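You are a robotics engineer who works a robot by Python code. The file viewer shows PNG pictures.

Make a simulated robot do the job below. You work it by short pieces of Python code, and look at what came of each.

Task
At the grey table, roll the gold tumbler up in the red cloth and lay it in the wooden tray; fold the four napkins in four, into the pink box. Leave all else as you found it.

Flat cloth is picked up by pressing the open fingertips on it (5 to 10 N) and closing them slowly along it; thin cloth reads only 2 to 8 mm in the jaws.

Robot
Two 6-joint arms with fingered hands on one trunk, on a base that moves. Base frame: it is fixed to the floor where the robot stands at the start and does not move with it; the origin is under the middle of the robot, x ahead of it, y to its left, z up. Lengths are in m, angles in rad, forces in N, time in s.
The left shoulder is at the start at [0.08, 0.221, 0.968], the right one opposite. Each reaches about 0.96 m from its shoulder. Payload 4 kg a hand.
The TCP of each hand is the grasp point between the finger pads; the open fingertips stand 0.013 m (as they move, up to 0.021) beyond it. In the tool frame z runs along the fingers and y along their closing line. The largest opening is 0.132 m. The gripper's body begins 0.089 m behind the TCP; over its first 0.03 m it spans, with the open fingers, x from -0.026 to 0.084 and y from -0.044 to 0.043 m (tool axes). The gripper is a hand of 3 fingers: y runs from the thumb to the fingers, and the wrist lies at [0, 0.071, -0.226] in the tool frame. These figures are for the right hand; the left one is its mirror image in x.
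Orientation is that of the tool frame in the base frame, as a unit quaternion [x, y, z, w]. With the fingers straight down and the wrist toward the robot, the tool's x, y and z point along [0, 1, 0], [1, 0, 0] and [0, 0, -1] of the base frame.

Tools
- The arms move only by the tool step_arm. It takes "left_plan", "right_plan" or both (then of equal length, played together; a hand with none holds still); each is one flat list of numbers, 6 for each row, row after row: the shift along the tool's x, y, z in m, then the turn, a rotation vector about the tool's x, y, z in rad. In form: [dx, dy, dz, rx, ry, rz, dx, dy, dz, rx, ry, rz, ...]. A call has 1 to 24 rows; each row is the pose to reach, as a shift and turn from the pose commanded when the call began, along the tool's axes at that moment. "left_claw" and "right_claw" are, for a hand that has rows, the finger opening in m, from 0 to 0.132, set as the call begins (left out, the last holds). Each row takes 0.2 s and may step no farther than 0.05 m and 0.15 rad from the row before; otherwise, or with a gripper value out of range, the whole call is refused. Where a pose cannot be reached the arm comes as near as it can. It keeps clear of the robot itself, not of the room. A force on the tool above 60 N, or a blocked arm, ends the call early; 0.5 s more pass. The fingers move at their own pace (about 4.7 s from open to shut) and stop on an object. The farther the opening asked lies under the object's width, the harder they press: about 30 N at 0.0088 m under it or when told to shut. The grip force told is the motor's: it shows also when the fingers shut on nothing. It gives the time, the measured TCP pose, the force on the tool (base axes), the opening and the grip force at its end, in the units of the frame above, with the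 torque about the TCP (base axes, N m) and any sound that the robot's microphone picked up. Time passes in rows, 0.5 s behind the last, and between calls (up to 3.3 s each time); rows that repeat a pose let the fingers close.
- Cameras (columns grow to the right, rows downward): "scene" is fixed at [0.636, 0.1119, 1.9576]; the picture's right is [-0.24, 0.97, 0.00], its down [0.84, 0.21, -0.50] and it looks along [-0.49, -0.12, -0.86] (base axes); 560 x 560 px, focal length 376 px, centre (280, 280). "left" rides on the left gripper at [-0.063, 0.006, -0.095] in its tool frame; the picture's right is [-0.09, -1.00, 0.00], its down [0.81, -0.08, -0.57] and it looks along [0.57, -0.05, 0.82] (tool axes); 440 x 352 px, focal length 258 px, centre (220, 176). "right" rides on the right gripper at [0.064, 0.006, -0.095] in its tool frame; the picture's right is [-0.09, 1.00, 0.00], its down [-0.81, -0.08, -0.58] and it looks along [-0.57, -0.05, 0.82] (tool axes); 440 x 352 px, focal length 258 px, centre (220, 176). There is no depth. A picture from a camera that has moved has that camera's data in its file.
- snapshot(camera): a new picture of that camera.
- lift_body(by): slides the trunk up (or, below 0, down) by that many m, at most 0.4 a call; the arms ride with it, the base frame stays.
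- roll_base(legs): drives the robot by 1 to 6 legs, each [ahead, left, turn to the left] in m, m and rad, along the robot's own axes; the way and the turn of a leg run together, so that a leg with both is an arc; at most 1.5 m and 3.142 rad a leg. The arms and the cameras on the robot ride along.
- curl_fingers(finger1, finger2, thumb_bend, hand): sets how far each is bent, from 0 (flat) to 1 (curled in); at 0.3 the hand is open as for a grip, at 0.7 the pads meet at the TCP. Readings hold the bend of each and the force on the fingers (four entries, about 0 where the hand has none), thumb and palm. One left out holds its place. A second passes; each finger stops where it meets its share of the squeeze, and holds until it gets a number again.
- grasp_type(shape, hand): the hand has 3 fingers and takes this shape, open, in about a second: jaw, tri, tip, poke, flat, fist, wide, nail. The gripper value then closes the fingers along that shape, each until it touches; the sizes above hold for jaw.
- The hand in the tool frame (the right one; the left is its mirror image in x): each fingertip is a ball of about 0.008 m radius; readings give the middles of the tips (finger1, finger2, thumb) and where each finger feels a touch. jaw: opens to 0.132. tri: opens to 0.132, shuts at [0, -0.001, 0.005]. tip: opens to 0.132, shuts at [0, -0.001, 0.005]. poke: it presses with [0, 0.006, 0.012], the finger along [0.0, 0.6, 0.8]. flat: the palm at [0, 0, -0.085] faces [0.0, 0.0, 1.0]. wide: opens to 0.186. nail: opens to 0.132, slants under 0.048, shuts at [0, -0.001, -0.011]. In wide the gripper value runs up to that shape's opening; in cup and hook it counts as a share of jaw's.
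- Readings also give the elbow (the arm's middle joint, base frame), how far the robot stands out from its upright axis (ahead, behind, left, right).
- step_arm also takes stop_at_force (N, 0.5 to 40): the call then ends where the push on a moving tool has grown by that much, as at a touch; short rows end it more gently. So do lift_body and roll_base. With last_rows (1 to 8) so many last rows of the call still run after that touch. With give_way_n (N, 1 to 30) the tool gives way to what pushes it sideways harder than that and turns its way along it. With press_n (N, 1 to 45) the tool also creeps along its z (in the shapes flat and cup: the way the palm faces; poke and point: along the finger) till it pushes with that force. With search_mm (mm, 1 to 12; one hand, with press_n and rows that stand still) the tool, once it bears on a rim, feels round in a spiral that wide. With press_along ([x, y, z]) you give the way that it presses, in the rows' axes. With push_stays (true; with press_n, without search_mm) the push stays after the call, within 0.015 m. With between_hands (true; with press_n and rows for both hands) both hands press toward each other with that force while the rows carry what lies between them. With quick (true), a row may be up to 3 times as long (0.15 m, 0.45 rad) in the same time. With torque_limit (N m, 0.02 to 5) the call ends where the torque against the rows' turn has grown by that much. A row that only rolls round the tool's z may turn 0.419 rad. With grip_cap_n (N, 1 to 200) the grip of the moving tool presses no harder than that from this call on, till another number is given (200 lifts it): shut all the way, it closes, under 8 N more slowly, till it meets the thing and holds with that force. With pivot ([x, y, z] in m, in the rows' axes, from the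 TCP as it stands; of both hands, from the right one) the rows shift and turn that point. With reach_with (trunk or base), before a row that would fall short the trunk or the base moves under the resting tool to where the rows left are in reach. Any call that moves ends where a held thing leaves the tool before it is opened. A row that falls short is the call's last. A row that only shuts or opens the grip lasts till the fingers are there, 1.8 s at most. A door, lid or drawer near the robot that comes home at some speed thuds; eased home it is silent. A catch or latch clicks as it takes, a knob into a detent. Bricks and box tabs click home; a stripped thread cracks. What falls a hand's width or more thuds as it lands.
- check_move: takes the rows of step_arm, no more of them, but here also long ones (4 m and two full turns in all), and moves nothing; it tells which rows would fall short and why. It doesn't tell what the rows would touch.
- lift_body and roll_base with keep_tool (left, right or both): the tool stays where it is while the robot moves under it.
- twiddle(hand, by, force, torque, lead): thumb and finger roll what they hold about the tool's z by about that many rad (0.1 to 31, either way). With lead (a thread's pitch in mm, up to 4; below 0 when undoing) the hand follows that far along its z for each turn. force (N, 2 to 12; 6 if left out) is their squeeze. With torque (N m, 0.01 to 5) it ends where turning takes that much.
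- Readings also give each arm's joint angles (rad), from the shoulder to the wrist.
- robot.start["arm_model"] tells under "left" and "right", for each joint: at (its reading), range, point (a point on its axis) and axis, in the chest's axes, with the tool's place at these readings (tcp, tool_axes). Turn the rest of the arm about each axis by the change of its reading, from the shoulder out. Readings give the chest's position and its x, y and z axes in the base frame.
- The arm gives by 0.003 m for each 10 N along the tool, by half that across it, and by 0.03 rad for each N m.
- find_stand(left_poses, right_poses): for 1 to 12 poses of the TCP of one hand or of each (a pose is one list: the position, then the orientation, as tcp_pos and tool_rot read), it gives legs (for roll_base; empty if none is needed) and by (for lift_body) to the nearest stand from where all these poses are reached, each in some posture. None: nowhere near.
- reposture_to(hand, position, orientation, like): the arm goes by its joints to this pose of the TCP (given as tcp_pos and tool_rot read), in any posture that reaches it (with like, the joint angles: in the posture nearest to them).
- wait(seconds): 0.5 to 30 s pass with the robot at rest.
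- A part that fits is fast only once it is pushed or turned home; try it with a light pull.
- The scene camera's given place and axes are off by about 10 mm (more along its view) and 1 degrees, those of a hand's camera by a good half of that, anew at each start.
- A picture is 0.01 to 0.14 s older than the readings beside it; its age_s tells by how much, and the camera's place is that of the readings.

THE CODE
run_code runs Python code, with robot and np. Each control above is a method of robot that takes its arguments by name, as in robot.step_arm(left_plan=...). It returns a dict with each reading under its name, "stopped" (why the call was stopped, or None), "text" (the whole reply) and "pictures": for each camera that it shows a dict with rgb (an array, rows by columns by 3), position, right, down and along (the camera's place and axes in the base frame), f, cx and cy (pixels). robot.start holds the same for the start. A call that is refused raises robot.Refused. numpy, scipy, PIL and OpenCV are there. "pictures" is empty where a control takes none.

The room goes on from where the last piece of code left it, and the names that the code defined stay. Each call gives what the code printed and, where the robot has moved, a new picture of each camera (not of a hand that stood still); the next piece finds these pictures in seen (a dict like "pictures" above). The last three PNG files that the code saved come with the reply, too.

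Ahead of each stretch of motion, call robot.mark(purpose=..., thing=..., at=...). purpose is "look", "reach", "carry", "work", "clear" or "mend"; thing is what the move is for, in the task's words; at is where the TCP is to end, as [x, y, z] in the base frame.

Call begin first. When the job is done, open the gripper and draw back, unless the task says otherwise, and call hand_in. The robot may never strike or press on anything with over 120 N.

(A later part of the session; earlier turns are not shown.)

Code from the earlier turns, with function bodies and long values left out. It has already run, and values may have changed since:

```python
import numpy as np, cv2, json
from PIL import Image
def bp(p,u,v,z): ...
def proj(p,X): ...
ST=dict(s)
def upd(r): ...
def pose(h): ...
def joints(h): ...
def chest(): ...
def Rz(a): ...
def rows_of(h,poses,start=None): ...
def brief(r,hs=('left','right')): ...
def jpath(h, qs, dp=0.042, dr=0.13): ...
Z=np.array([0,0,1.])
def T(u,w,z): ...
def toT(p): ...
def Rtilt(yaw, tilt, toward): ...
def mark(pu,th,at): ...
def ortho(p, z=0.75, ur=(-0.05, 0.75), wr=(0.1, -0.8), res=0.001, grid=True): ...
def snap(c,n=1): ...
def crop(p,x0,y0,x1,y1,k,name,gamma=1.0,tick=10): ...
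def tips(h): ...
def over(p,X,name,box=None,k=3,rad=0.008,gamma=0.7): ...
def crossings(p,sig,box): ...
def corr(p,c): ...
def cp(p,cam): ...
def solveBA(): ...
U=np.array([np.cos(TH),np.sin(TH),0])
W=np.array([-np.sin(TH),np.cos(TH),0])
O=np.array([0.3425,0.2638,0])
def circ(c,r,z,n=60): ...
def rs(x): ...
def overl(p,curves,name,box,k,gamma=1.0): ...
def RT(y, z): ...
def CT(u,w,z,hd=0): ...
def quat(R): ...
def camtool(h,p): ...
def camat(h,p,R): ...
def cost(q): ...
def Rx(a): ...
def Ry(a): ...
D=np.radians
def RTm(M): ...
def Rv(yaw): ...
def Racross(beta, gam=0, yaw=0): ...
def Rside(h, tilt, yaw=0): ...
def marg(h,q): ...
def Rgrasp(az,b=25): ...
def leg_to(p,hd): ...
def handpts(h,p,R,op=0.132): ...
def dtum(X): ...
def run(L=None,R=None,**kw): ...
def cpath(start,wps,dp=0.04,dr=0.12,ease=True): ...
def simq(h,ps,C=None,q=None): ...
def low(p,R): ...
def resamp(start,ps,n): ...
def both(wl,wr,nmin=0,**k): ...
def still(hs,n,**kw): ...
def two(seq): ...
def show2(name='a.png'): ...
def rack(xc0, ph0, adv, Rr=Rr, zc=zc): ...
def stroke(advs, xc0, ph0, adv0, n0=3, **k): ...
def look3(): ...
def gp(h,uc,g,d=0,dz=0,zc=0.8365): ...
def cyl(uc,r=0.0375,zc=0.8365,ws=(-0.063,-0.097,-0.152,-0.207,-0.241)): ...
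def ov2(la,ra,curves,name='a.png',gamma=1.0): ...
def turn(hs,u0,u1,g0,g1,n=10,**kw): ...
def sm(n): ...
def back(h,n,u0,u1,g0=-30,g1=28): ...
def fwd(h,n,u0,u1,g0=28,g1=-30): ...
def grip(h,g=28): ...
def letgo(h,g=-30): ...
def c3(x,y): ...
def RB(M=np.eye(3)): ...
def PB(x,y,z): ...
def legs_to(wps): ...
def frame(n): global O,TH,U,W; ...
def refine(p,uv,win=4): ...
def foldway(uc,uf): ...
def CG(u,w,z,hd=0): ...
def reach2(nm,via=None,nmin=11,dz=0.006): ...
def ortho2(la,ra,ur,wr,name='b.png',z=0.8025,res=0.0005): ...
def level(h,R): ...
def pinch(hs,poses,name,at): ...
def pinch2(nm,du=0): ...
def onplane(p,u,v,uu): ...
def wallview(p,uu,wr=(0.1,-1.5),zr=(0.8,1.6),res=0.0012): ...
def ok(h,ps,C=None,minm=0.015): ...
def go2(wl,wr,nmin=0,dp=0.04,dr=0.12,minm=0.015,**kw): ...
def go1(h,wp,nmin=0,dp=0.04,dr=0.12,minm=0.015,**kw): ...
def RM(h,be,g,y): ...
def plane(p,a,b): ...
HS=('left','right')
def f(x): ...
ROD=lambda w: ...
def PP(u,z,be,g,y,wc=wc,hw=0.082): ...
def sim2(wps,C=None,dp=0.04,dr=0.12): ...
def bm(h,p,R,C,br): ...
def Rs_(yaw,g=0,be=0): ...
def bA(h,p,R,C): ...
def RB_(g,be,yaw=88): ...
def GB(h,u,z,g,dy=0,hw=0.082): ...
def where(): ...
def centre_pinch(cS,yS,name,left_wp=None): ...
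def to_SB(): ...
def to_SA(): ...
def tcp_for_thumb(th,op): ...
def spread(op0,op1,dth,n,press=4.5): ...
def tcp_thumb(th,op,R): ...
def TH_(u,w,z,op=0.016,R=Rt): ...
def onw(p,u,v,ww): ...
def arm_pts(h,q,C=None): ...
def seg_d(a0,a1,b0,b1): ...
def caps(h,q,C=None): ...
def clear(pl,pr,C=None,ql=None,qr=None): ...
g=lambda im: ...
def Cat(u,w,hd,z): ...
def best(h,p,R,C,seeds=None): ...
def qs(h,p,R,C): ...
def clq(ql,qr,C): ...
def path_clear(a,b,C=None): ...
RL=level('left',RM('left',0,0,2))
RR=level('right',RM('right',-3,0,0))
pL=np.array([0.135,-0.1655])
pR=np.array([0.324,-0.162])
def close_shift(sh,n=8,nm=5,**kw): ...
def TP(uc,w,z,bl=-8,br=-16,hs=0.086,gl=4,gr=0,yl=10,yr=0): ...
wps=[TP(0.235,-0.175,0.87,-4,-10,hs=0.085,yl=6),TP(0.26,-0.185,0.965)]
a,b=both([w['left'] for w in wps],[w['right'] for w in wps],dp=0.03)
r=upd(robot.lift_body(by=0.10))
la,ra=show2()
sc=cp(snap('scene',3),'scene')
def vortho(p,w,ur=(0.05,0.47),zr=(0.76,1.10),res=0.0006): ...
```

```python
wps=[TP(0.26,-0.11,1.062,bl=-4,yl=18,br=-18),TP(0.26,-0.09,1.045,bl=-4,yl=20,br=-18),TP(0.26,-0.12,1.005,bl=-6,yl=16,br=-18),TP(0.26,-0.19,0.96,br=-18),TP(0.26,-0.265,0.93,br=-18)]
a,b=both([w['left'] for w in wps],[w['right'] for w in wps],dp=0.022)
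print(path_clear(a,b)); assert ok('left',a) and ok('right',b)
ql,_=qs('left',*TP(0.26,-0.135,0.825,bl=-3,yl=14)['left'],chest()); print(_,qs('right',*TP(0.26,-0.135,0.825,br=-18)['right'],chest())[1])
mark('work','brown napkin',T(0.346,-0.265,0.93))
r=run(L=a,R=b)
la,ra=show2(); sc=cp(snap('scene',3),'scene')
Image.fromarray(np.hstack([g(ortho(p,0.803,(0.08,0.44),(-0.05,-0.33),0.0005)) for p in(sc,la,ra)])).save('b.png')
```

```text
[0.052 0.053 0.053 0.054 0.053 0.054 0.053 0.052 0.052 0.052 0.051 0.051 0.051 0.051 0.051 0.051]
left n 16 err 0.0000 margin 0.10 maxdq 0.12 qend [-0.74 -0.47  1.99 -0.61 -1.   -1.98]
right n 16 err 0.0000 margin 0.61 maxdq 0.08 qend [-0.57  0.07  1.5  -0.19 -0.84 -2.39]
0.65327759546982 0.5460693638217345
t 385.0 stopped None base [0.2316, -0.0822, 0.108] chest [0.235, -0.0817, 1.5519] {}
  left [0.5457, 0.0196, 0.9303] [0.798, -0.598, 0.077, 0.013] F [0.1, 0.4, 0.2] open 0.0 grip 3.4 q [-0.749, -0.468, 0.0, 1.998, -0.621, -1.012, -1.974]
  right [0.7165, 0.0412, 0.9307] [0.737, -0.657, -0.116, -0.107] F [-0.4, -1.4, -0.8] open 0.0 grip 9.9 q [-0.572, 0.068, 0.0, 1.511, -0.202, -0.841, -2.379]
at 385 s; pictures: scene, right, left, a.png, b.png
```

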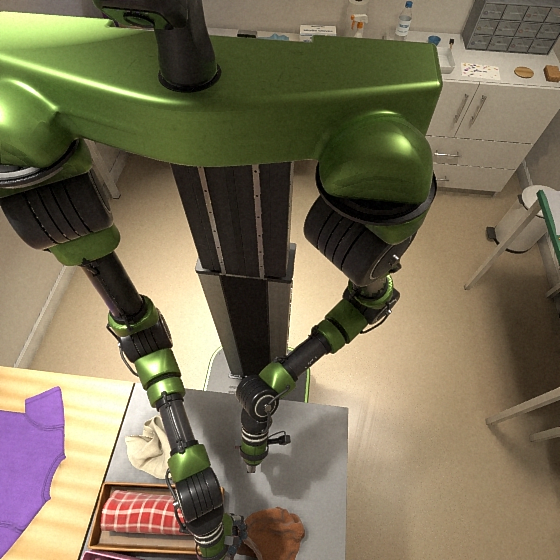

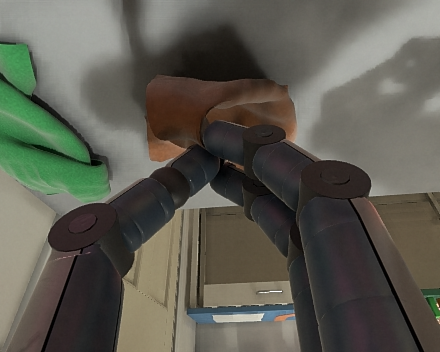

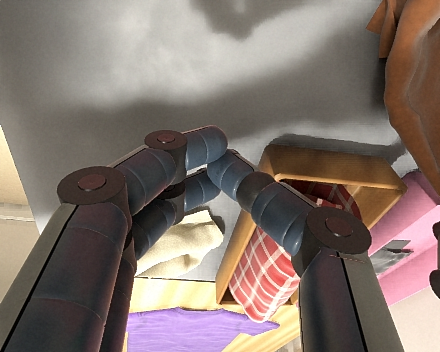

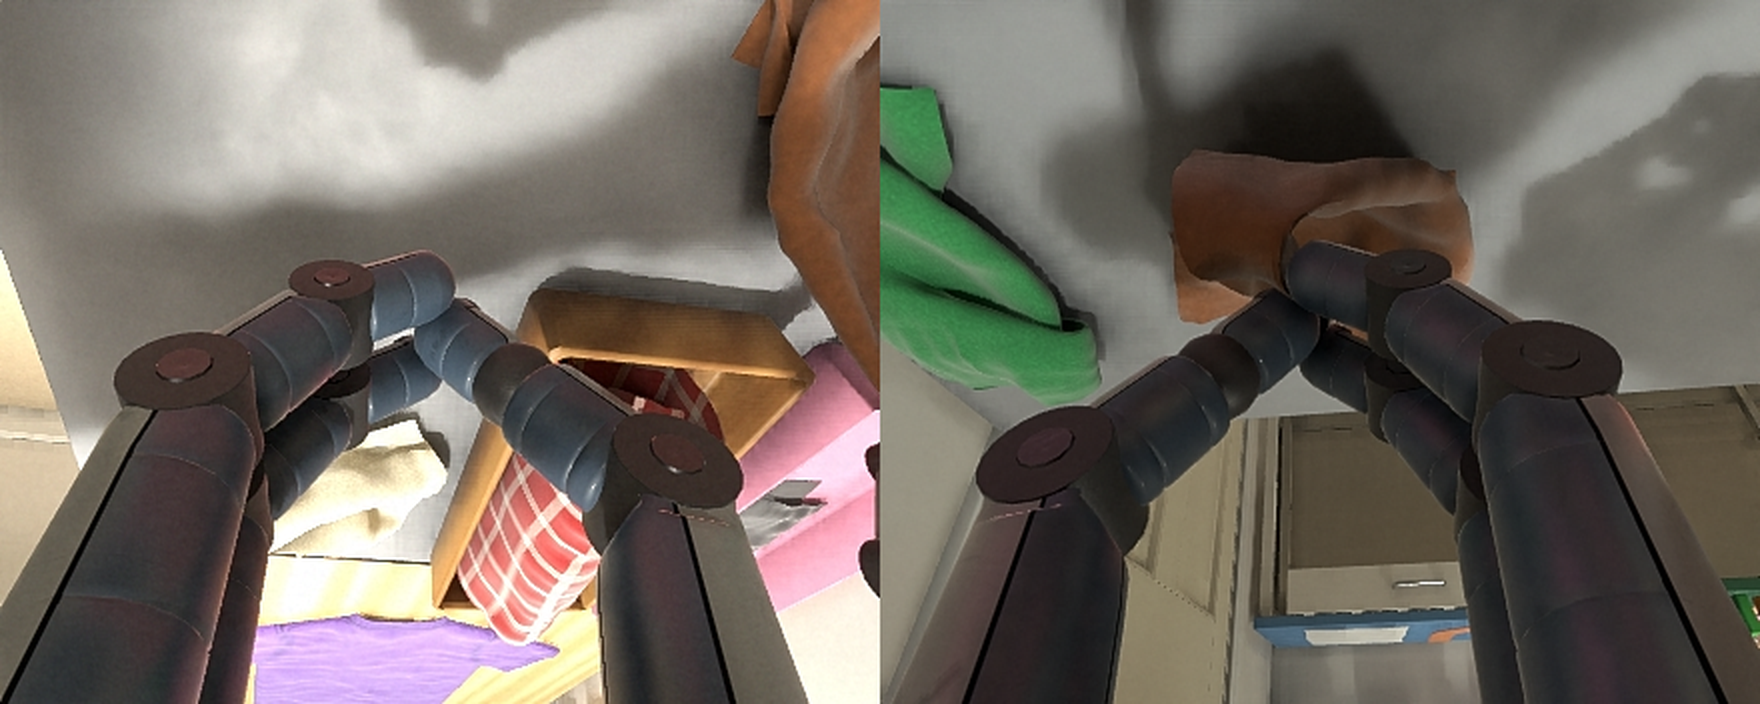

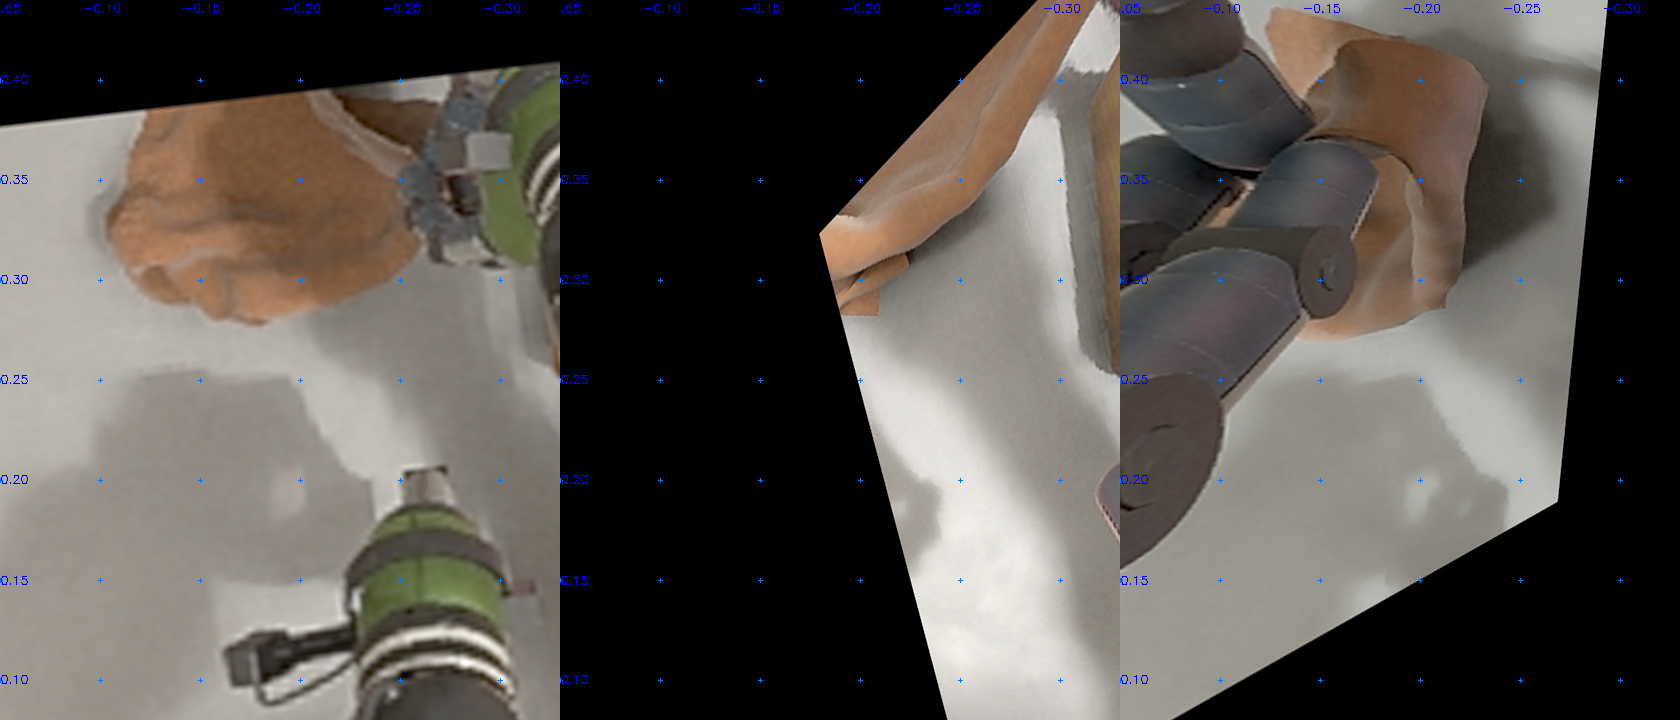

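```python
C=chest()
for y in (10,20,30,45):
    print(y,[round(qs('left',T(0.41,-0.145,0.815),RM('left',0,0,y),(C[0]+Z*dz,C[1]))[1],2) for dz in (0,-0.05,-0.1)], round(clq(qs('left',T(0.41,-0.145,0.815),RM('left',0,0,y),C)[0],joints('right'),C),3))
wl=[(T(0.22,-0.15,0.94),RM('left',-8,4,16)),(T(0.32,-0.115,0.92),RM('left',-6,4,24)),(T(0.40,-0.13,0.865),RM('left',-2,0,26))]
a=cpath(pose('left'),wl); print(path_clear(a,[pose('right')]*len(a))); print(ok('left',a))
```

```text
10 [0.37, 0.28, 0.23] 0.042
20 [0.67, 0.55, 0.47] 0.03
30 [0.92, 0.79, 0.69] 0.019
45 [0.92, 0.95, 0.82] 0.006
[0.063 0.083 0.106 0.111 0.109 0.097 0.078 0.06  0.054]
left n 9 err 0.0000 margin 0.43 maxdq 0.20 qend [-0.1   0.09  1.32 -0.45 -0.83 -2.36]
True
at 385 s; pictures: none, as the robot has not moved
```

```python
wl=[(T(0.22,-0.15,0.94),RM('left',-8,4,16)),(T(0.32,-0.115,0.92),RM('left',-6,4,18)),(T(0.40,-0.13,0.865),RM('left',-2,0,14))]
mark('mend','brown napkin',T(0.41,-0.145,0.815))
r=go1('left',wl,left_claw=0.036)
la,ra=show2(); sc=cp(snap('scene',3),'scene')
Image.fromarray(np.hstack([g(ortho(p,0.803,(0.24,0.52),(-0.05,-0.30),0.0004)) for p in(la,ra)])).save('b.png')
```

```text
left n 9 err 0.0000 margin 0.31 maxdq 0.20 qend [-0.07  0.08  1.34 -0.26 -0.75 -2.68]
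t 388.0 stopped None base [0.2316, -0.0822, 0.108] chest [0.2362, -0.0817, 1.5519] {}
  left [0.7554, 0.1805, 0.8649] [0.822, -0.57, 0.015, 0.011] F [0.1, 0.4, 0.6] open 0.0361 grip 0.2 q [-0.07, 0.072, 0.0, 1.349, -0.257, -0.754, -2.686]
at 388 s; pictures: scene, left, a.png, b.png
```

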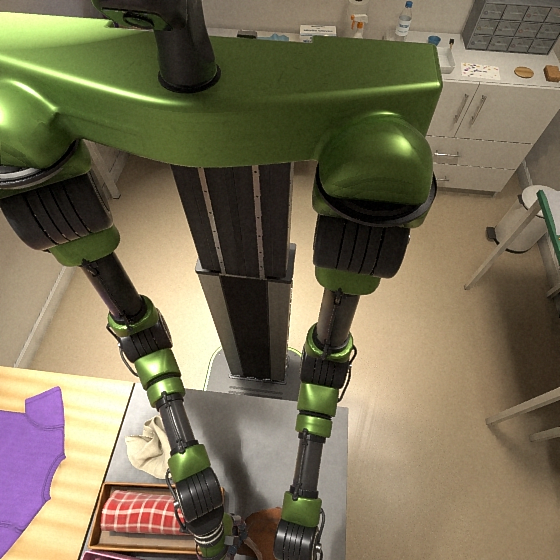

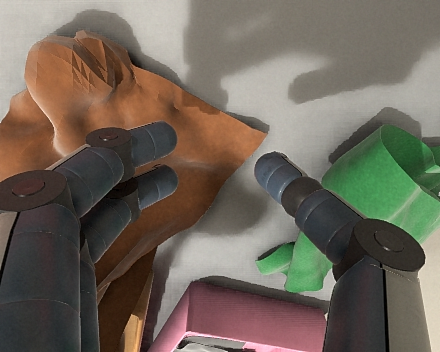

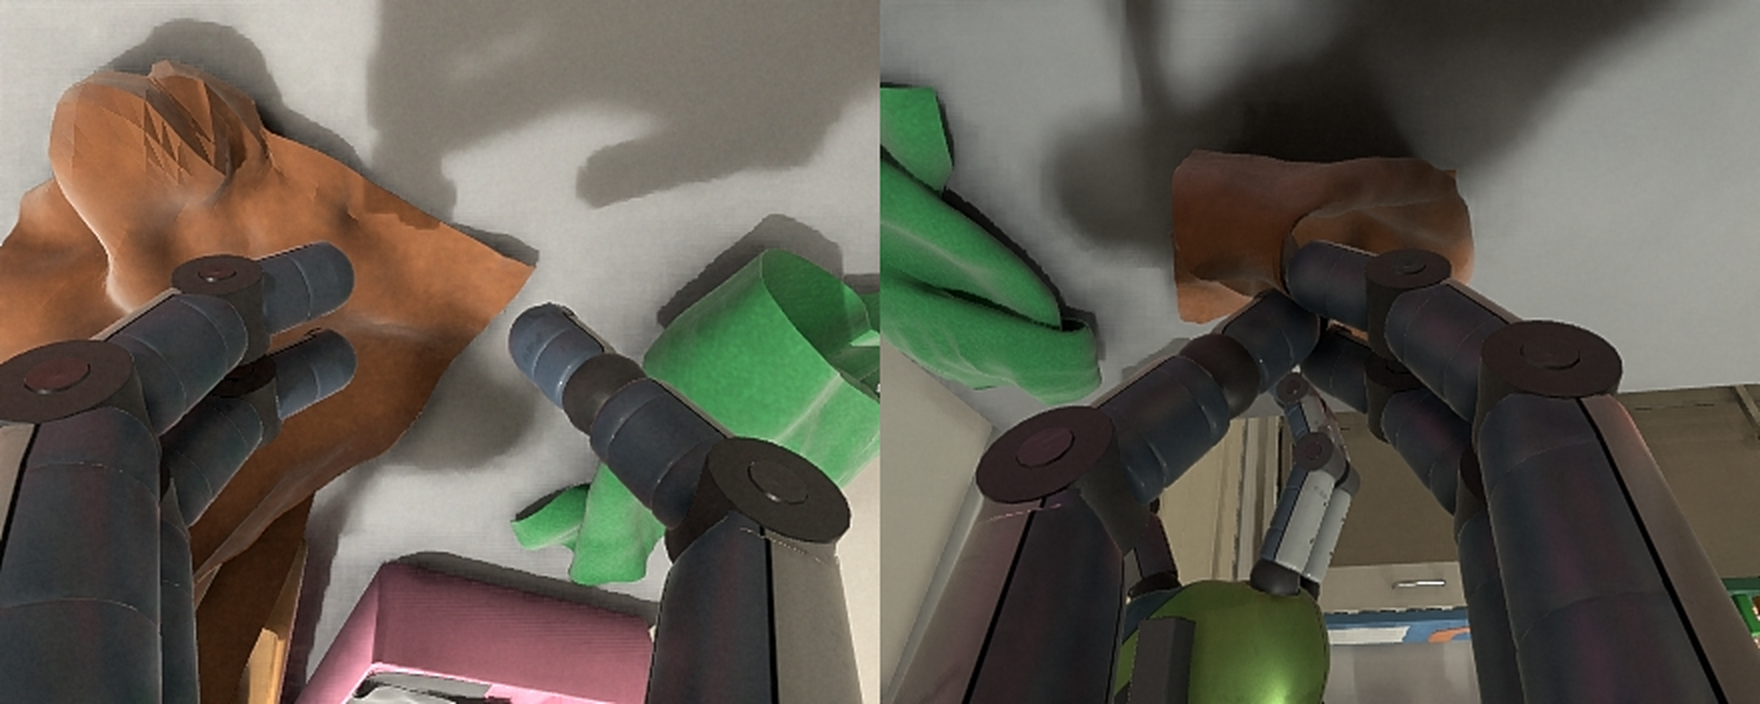

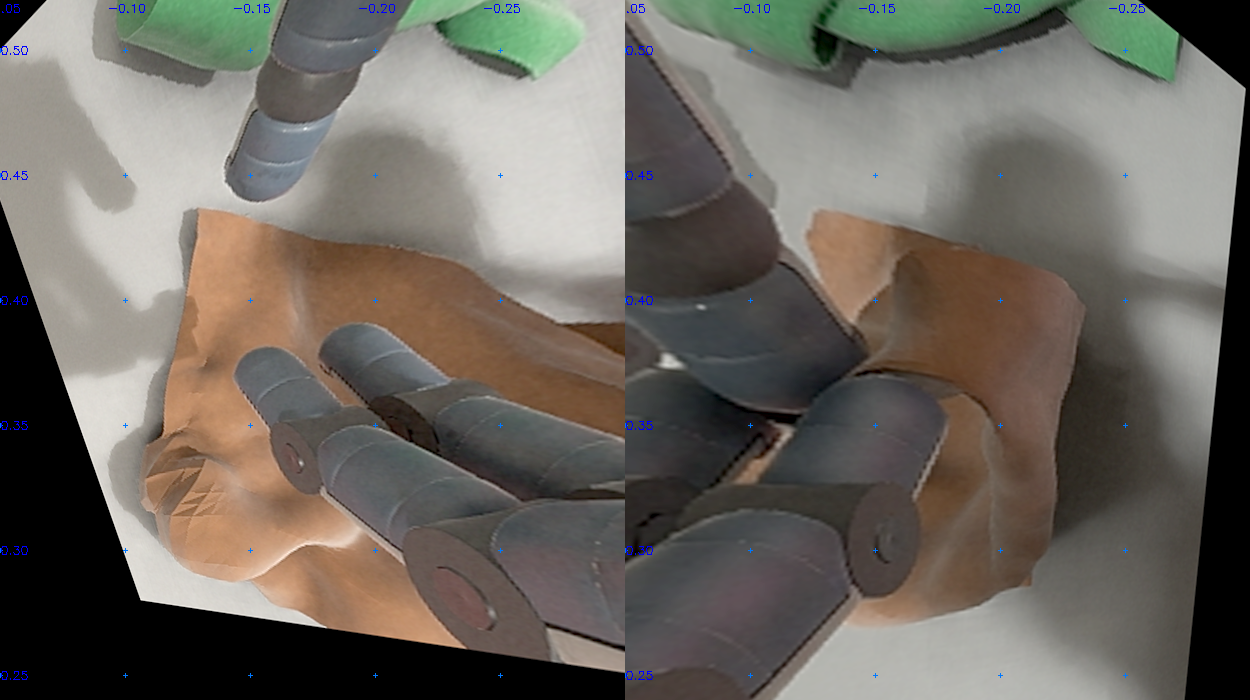

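```python
RL=level('left',RM('left',0,0,18))
p=tcp_thumb(T(0.425,-0.142,0.8135),0.036,RL); print(toT(p))
a=cpath(pose('left'),[(p,RL)],dp=0.03); print(path_clear(a,[pose('right')]*len(a))); assert ok('left',a)
r=run(L=a)
r=still(['left'],4,press_n=6); print(toT(tips('left')).round(4).tolist())
fw=-RL[:,1]
r=close_shift({'left':-fw*0.006}); print(ST['left_fingertips'])
la,ra=show2()
```

```text
[ 0.3994 -0.1503  0.8184]
[0.054 0.038 0.03 ]
left n 3 err 0.0000 margin 0.42 maxdq 0.11 qend [-0.14  0.16  1.1  -0.45 -0.69 -2.42]
t 389.1 stopped None base [0.2316, -0.0822, 0.108] chest [0.2362, -0.0817, 1.5519] {}
  left [0.7561, 0.1607, 0.8186] [0.841, -0.541, -0.009, 0.011] F [0.3, -0.5, 0.7] open 0.0361 grip 0.1 q [-0.145, 0.15, 0.0, 1.114, -0.45, -0.696, -2.417]
t 390.1 stopped None base [0.2316, -0.0822, 0.108] chest [0.2361, -0.0818, 1.552] {}
  left [0.7568, 0.1611, 0.8151] [0.841, -0.54, -0.009, 0.01] F [0.2, 0.1, 3.3] open 0.0364 grip 0.0 q [-0.143, 0.157, 0.0, 1.093, -0.459, -0.682, -2.407]
[[0.3711, -0.1464, 0.8111], [0.379, -0.1691, 0.8108], [0.4252, -0.1416, 0.811]]
t 392.4 stopped None base [0.2316, -0.0822, 0.108] chest [0.2349, -0.0823, 1.552] {}
  left [0.7514, 0.158, 0.8162] [0.841, -0.54, -0.008, 0.009] F [-0.9, -0.7, 9.5] open 0.0 grip 3.4 q [-0.152, 0.141, 0.0, 1.115, -0.463, -0.691, -2.4]
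[[-0.0117, 0.0063, 0.0063], [0.012, 0.0049, 0.0065], [0.0001, -0.011, 0.0043]]
at 393 s; pictures: scene, left, a.png
```

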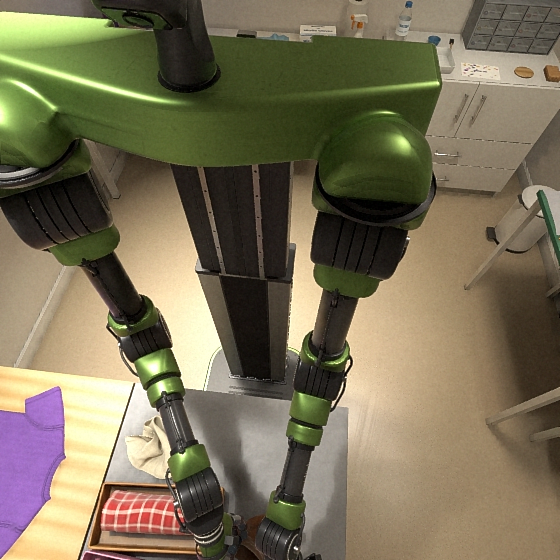

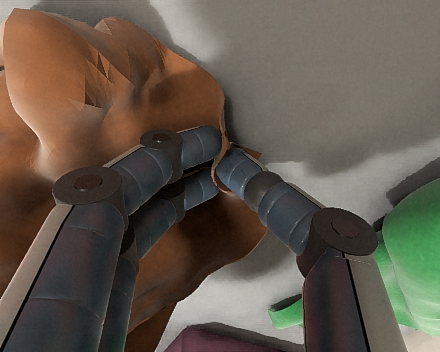

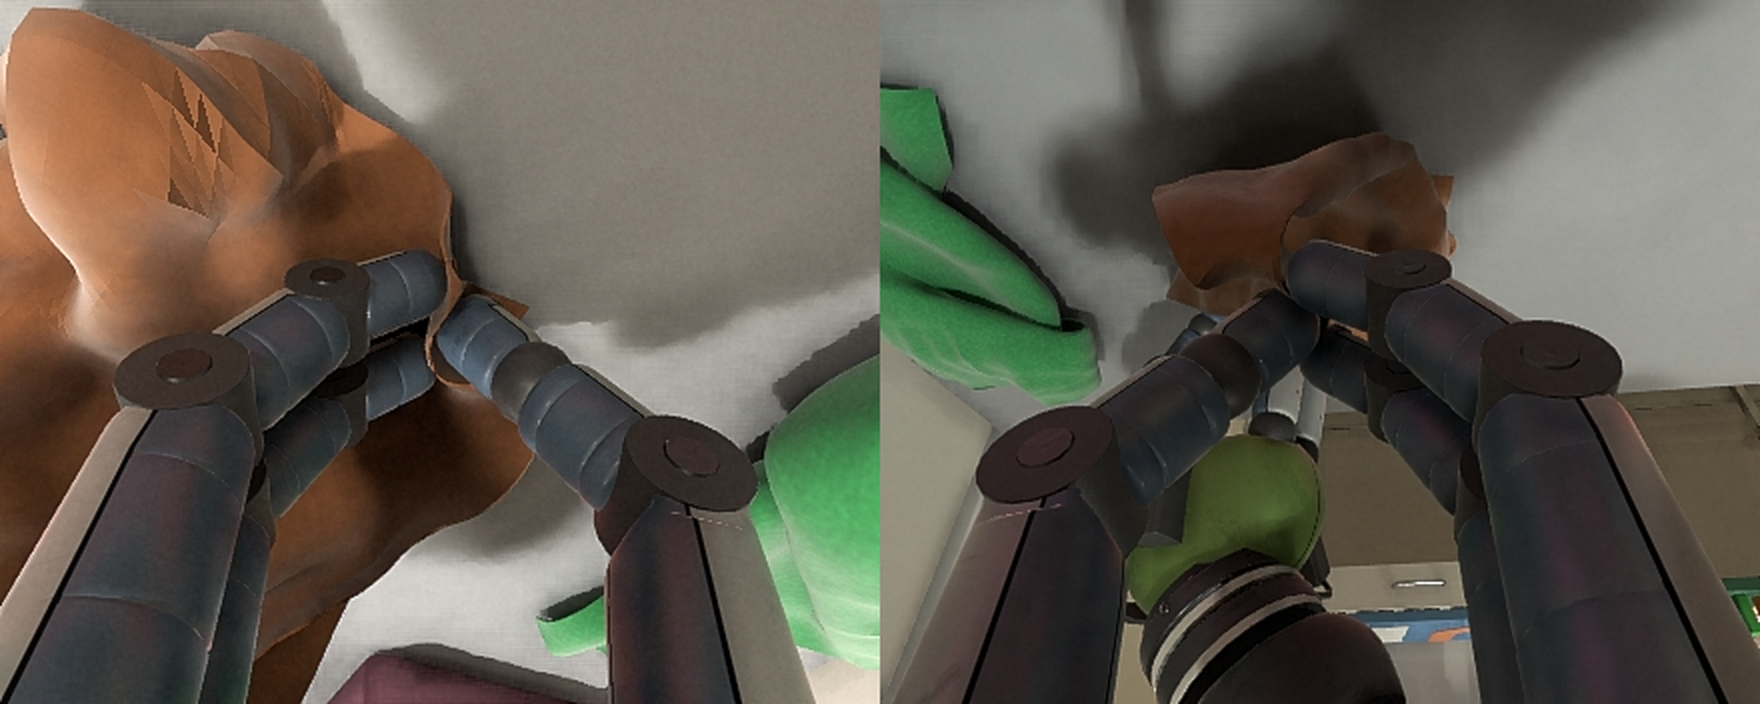

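```python
r=upd(robot.wait(seconds=0.5)); brief(r,HS); print(r['text'][:3000])
```

```text
t 393.4 stopped None base [0.2316, -0.0822, 0.108] chest [0.2353, -0.0822, 1.552] {}
  left [0.7513, 0.1578, 0.8153] [0.841, -0.54, -0.009, 0.01] F [0.0, -0.5, 8.0] open 0.0 grip 10.2 q [-0.152, 0.141, 0.0, 1.114, -0.463, -0.689, -2.4]
  right [0.7161, 0.0408, 0.9309] [0.737, -0.657, -0.116, -0.107] F [0.1, -1.6, -0.6] open 0.0 grip 10.0 q [-0.572, 0.066, 0.0, 1.515, -0.204, -0.841, -2.377]
time: 393.4
left_tcp_pos: [0.7513, 0.1578, 0.8153]
left_tool_rot: [0.841, -0.54, -0.009, 0.01]
left_force: [0.0, -0.5, 8.0]
left_mean force: [0.02, -0.42, 7.91]
left_wrist_torque: [-0.03, 0.09, 0.01]
left_opening: 0.0
left_grasp_force: 10.2
left_shape: jaw
left_bend: [0.71, 0.71, 0.7]
left_finger forces: [0.0, 0.0, 0.0, 0.0, 0.5, 0.0]
left_fingertips: [[-0.0123, 0.005, 0.0058], [0.012, 0.0041, 0.0057], [0.0001, -0.0088, 0.0062]]
left_touch: [-, -, [0.0031, -0.0105, 0.0152]]
left_joint angles: [-0.152, 0.141, 0.0, 1.114, -0.463, -0.689, -2.4]
left_elbow: [0.378, 0.142, 1.186]
right_tcp_pos: [0.7161, 0.0408, 0.9309]
right_tool_rot: [0.737, -0.657, -0.116, -0.107]
right_force: [0.1, -1.6, -0.6]
right_mean force: [-0.1, -1.79, -0.65]
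right_wrist_torque: [0.24, -0.04, 0.06]
right_opening: 0.0
right_grasp_force: 10.0
right_shape: tip
right_bend: [0.71, 0.71, 0.7]
right_finger forces: [0.0, 0.0, 0.0, 0.1, 0.0, 0.0]
right_fingertips: [[0.0131, 0.0037, 0.0064], [-0.0118, 0.0042, 0.007], [-0.0013, -0.0067, 0.0053]]
right_joint angles: [-0.572, 0.066, 0.0, 1.515, -0.204, -0.841, -2.377]
right_elbow: [0.386, -0.254, 1.18]
trunk travel left (down, up): [-0.805, 0.035]
robot x, y, heading: [0.2316, -0.0822, 0.108]
stands out: [0.6, 0.29, 0.3, 0.32]
chest position: [0.2353, -0.0822, 1.552]
chest axes: [[0.9937, 0.1117, -0.0013], [-0.1117, 0.9937, -0.0001], [0.0013, 0.0002, 1.0]]
at 393 s; pictures: scene
```

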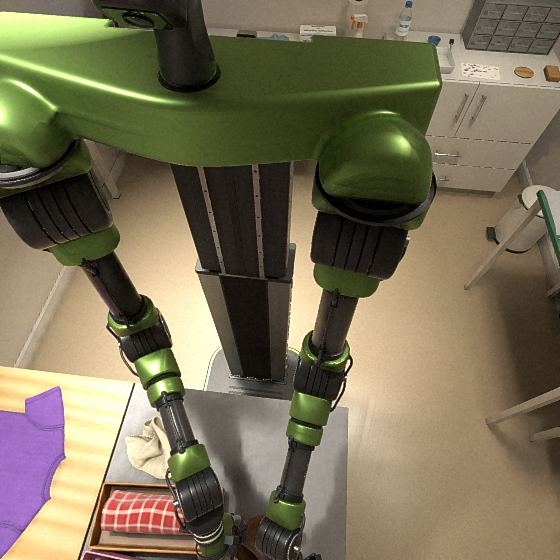

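```python
def PR(uc,wc_,z,ang,hs,L,R):
    d=np.array([-np.sin(D(ang)),np.cos(D(ang))])*hs
    return {'left':(T(uc+d[0],wc_+d[1],z),RM('left',*L)),'right':(T(uc-d[0],wc_-d[1],z),RM('right',*R))}
w0={'left':(T(0.385,-0.135,0.87),RM('left',-4,0,18)),'right':(T(0.346,-0.27,0.945),RM('right',-18,0,0))}
wps=[w0,PR(0.33,-0.19,0.975,5,0.093,(-10,0,20),(-18,0,0)),PR(0.29,-0.16,1.04,45,0.095,(-8,2,22),(-18,0,-3)),PR(0.265,-0.12,1.055,90,0.095,(-4,4,20),(-18,0,-8))]
a,b=both([w['left'] for w in wps],[w['right'] for w in wps],dp=0.028)
print(path_clear(a,b)); assert ok('left',a) and ok('right',b)
mark('work','brown napkin',wps[-1]['right'][0])
r=run(L=a,R=b)
la,ra=show2(); sc=cp(snap('scene',3),'scene'); crop(sc,200,380,400,560,4,'c.png',gamma=0.7)
Image.fromarray(np.hstack([vortho(la,-0.135),vortho(ra,-0.135)])).save('b.png')
```

```text
[0.051 0.074 0.091 0.098 0.103 0.104 0.099 0.088 0.078 0.074 0.077 0.073 0.072 0.075]
left n 14 err 0.0000 margin 0.12 maxdq 0.14 qend [-0.15 -0.62  2.45 -0.32 -1.12 -2.58]
right n 14 err 0.0000 margin 0.53 maxdq 0.07 qend [-0.77  0.37  1.46 -0.21 -1.11 -2.38]
t 396.7 stopped None base [0.2316, -0.0822, 0.108] chest [0.2351, -0.0808, 1.5519] {}
  left [0.5252, 0.1661, 1.0525] [0.848, -0.527, 0.051, -0.013] F [3.6, 0.8, -0.2] open 0.0 grip 10.0 q [-0.148, -0.632, 0.0, 2.445, -0.326, -1.103, -2.58]
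  right [0.7136, 0.1874, 1.0541] [0.78, -0.606, -0.125, -0.093] F [-2.5, -2.5, -0.5] open 0.0 grip 10.6 q [-0.77, 0.372, 0.0, 1.468, -0.208, -1.117, -2.375]
at 398 s; pictures: scene, right, left, a.png, c.png, b.png
```

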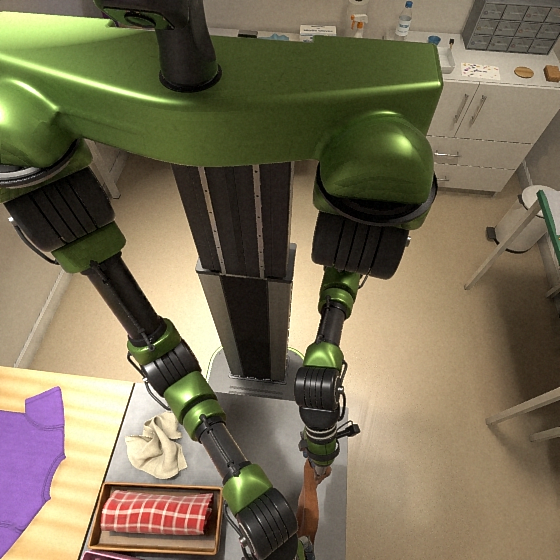

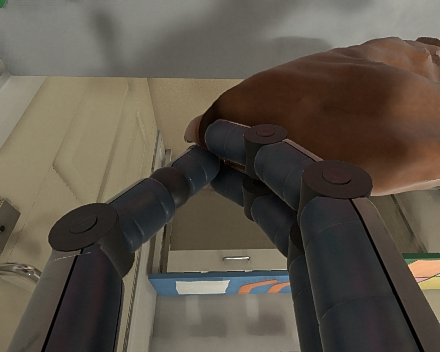

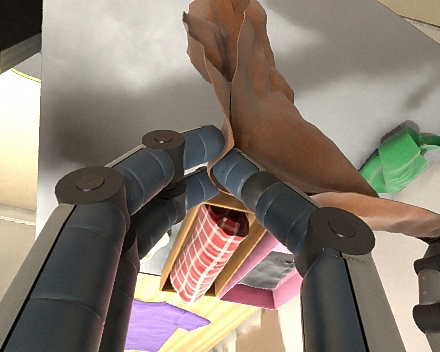

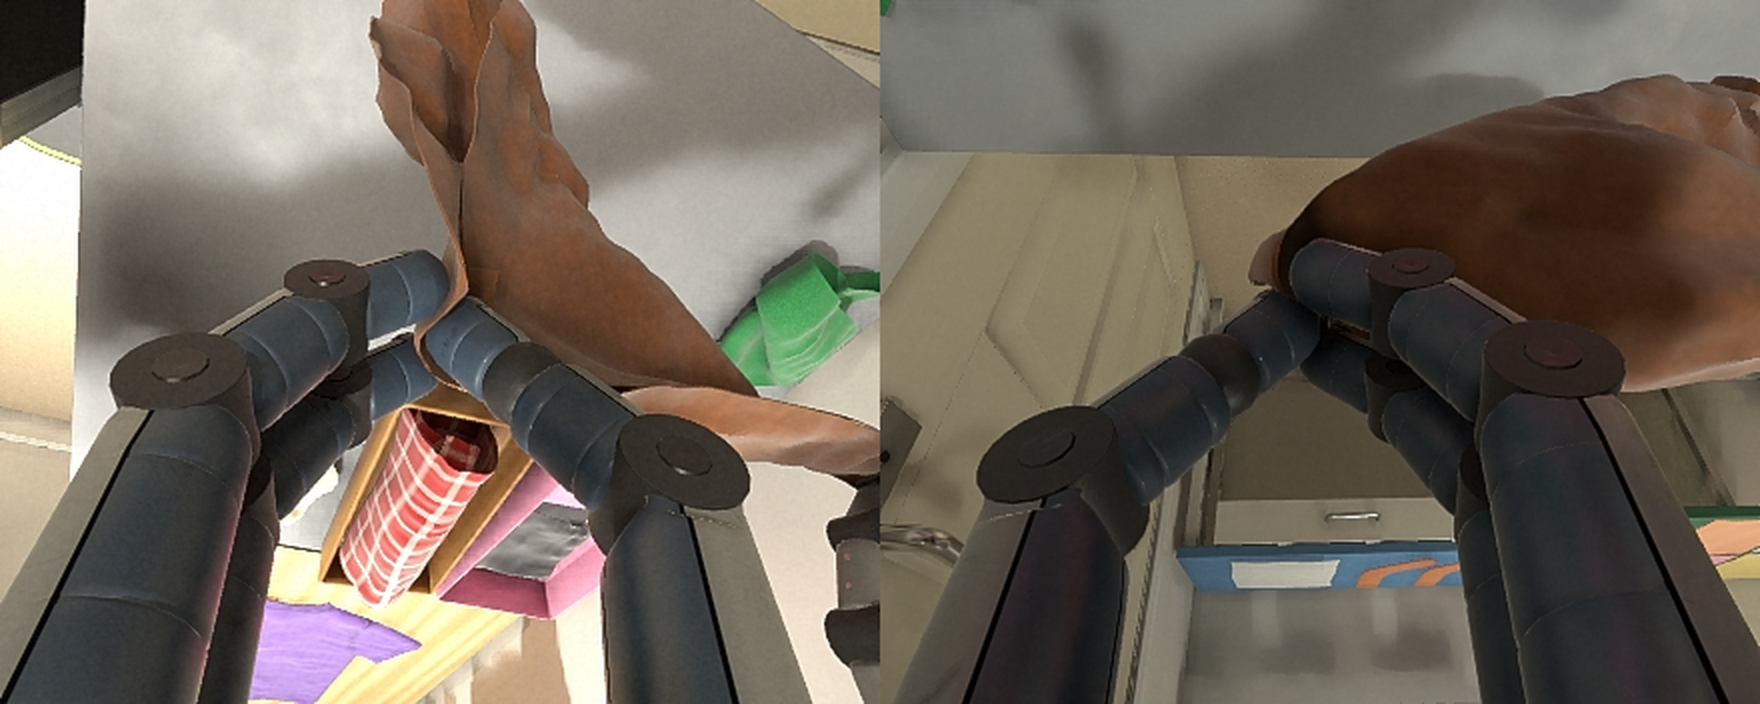

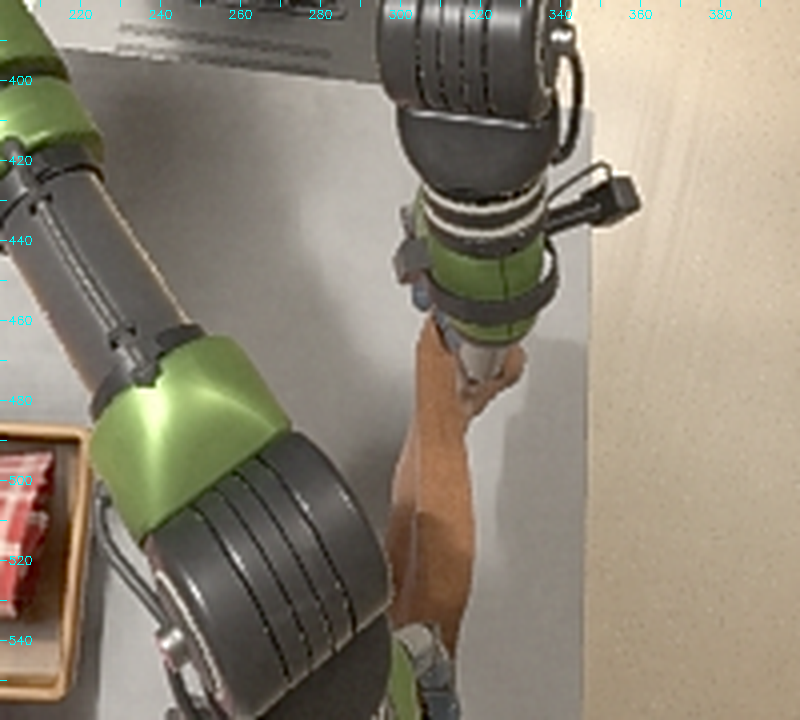

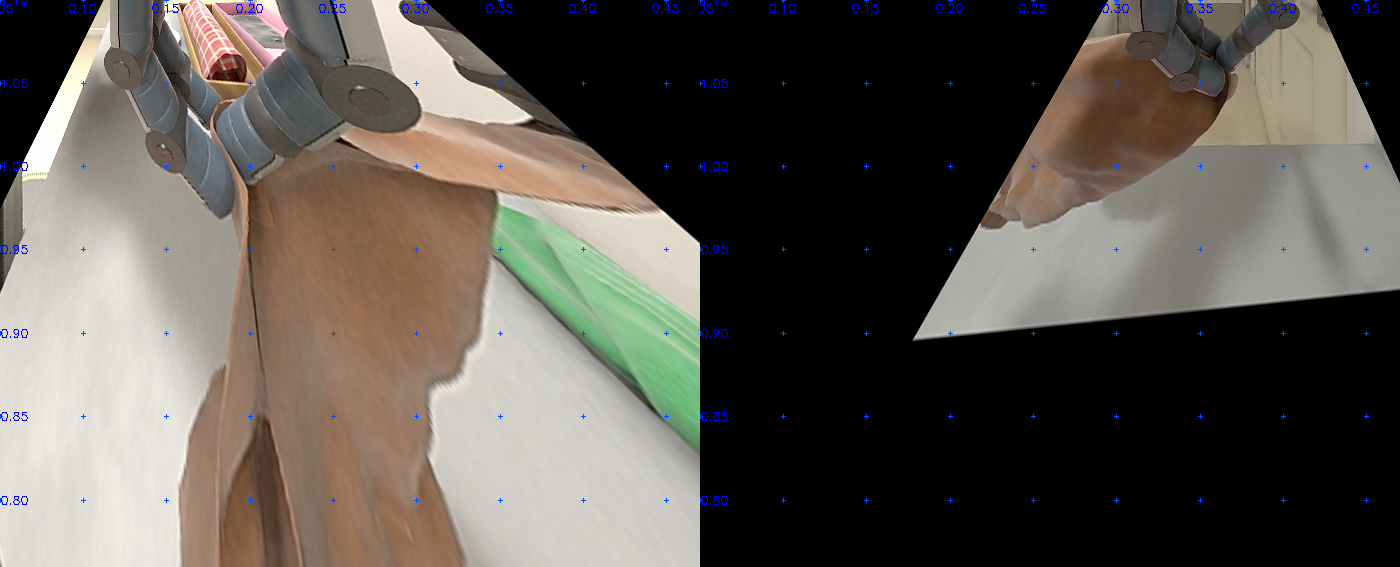

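```python
la=cp(snap('left',4),'left'); ra=cp(snap('right',4),'right')
crop(la,150,0,440,260,5,'a.png',gamma=0.6); crop(ra,160,0,440,220,5,'b.png',gamma=0.5)
```

```text
at 398 s; pictures: a.png, b.png
```

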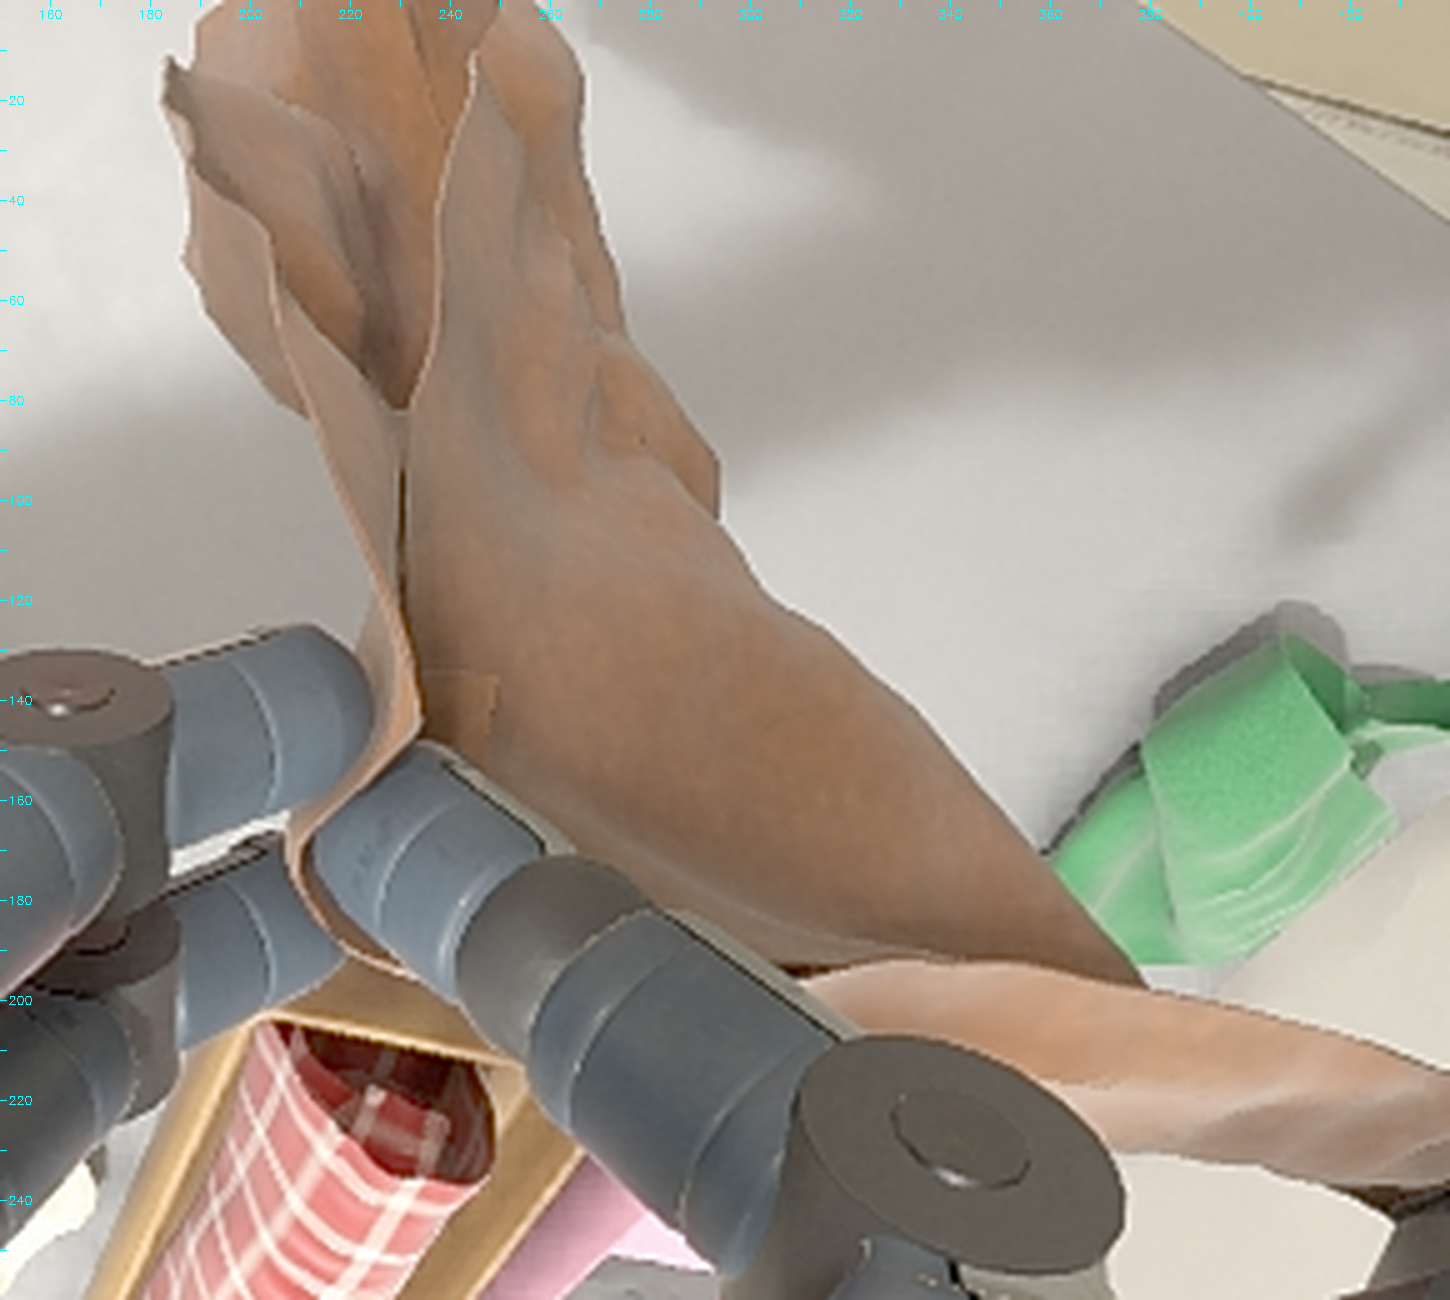

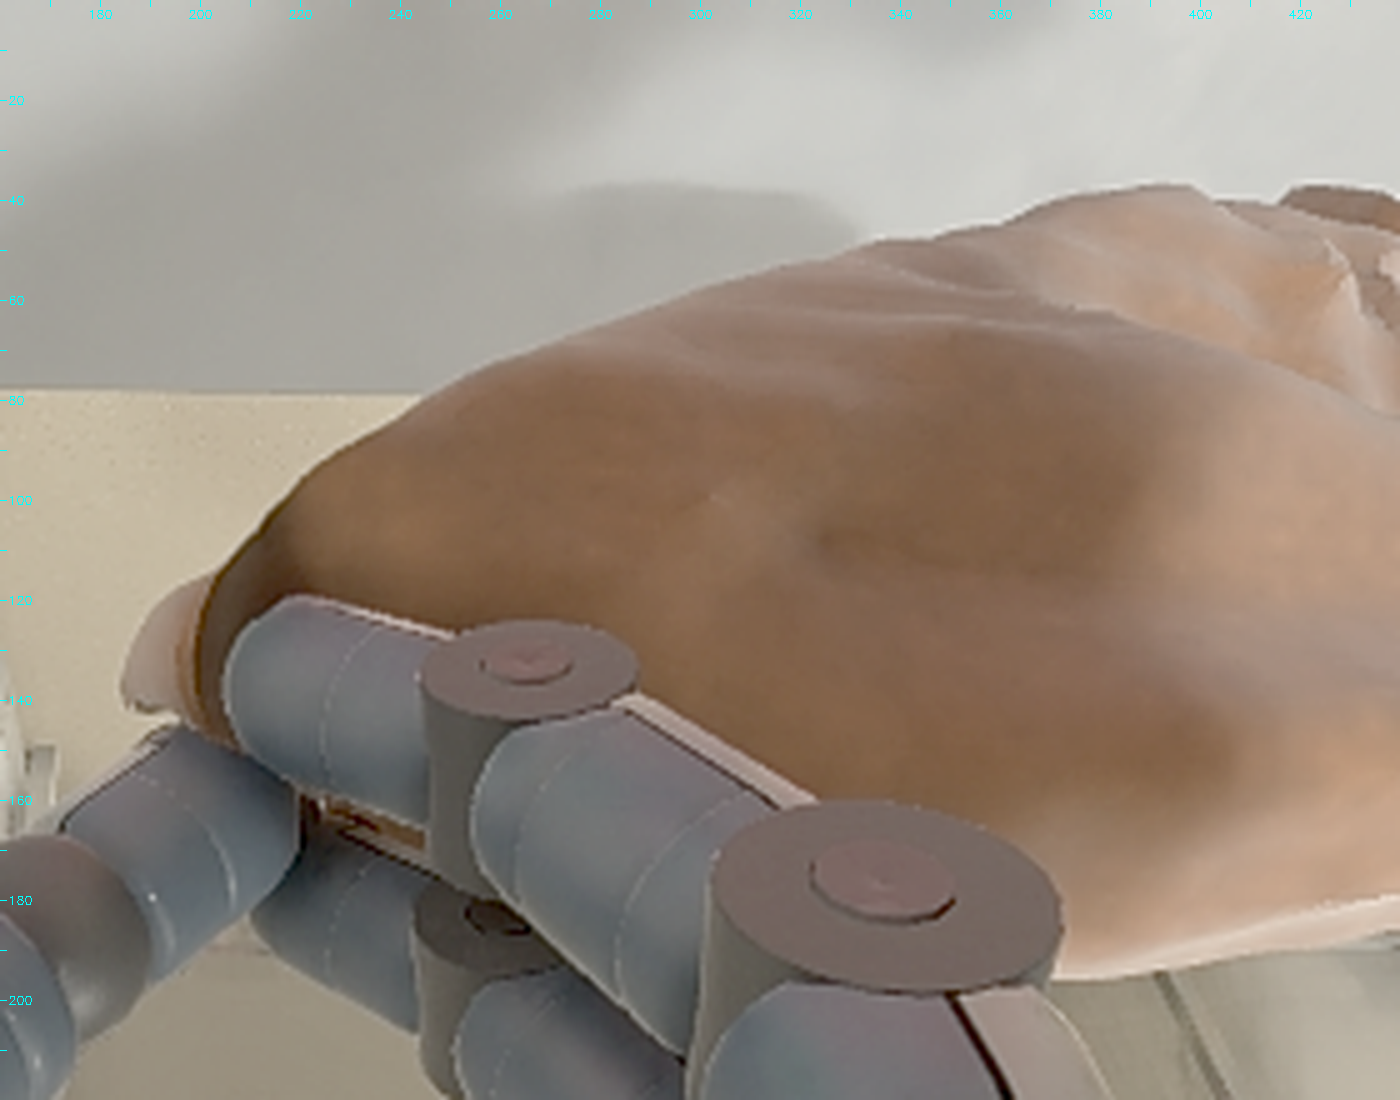

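```python
wps=[PR(0.30,-0.14,1.055,45,0.092,(-6,2,28),(-14,0,-2)),PR(0.345,-0.165,1.055,0,0.095,(-4,0,28),(-4,0,2))]
a,b=both([w['left'] for w in wps],[w['right'] for w in wps],dp=0.028)
print(path_clear(a,b)); assert ok('left',a) and ok('right',b)
mark('mend','brown napkin',wps[-1]['right'][0])
r=run(L=a,R=b)
la,ra=show2(); sc=cp(snap('scene',3),'scene'); crop(sc,200,400,400,560,4,'c.png',gamma=0.7)
```

```text
[0.081 0.089 0.093 0.093 0.087 0.081 0.076 0.074]
left n 8 err 0.0000 margin 0.15 maxdq 0.12 qend [ 0.06 -0.06  2.05 -0.23 -1.33 -2.71]
right n 8 err 0.0000 margin 0.57 maxdq 0.05 qend [-0.69  0.19  1.75 -0.4  -1.36 -2.43]
t 399.7 stopped None base [0.2316, -0.0822, 0.108] chest [0.236, -0.0813, 1.5519] {}
  left [0.6932, 0.2318, 1.0532] [0.885, -0.464, 0.028, 0.018] F [0.6, -4.2, -0.2] open 0.0 grip 9.8 q [0.058, -0.063, 0.0, 2.053, -0.23, -1.332, -2.704]
  right [0.7157, 0.0446, 1.0563] [0.736, -0.676, -0.026, -0.027] F [-0.4, 3.1, 0.1] open 0.0 grip 9.9 q [-0.686, 0.187, 0.0, 1.765, -0.398, -1.361, -2.436]
at 400 s; pictures: scene, right, left, a.png, c.png
```

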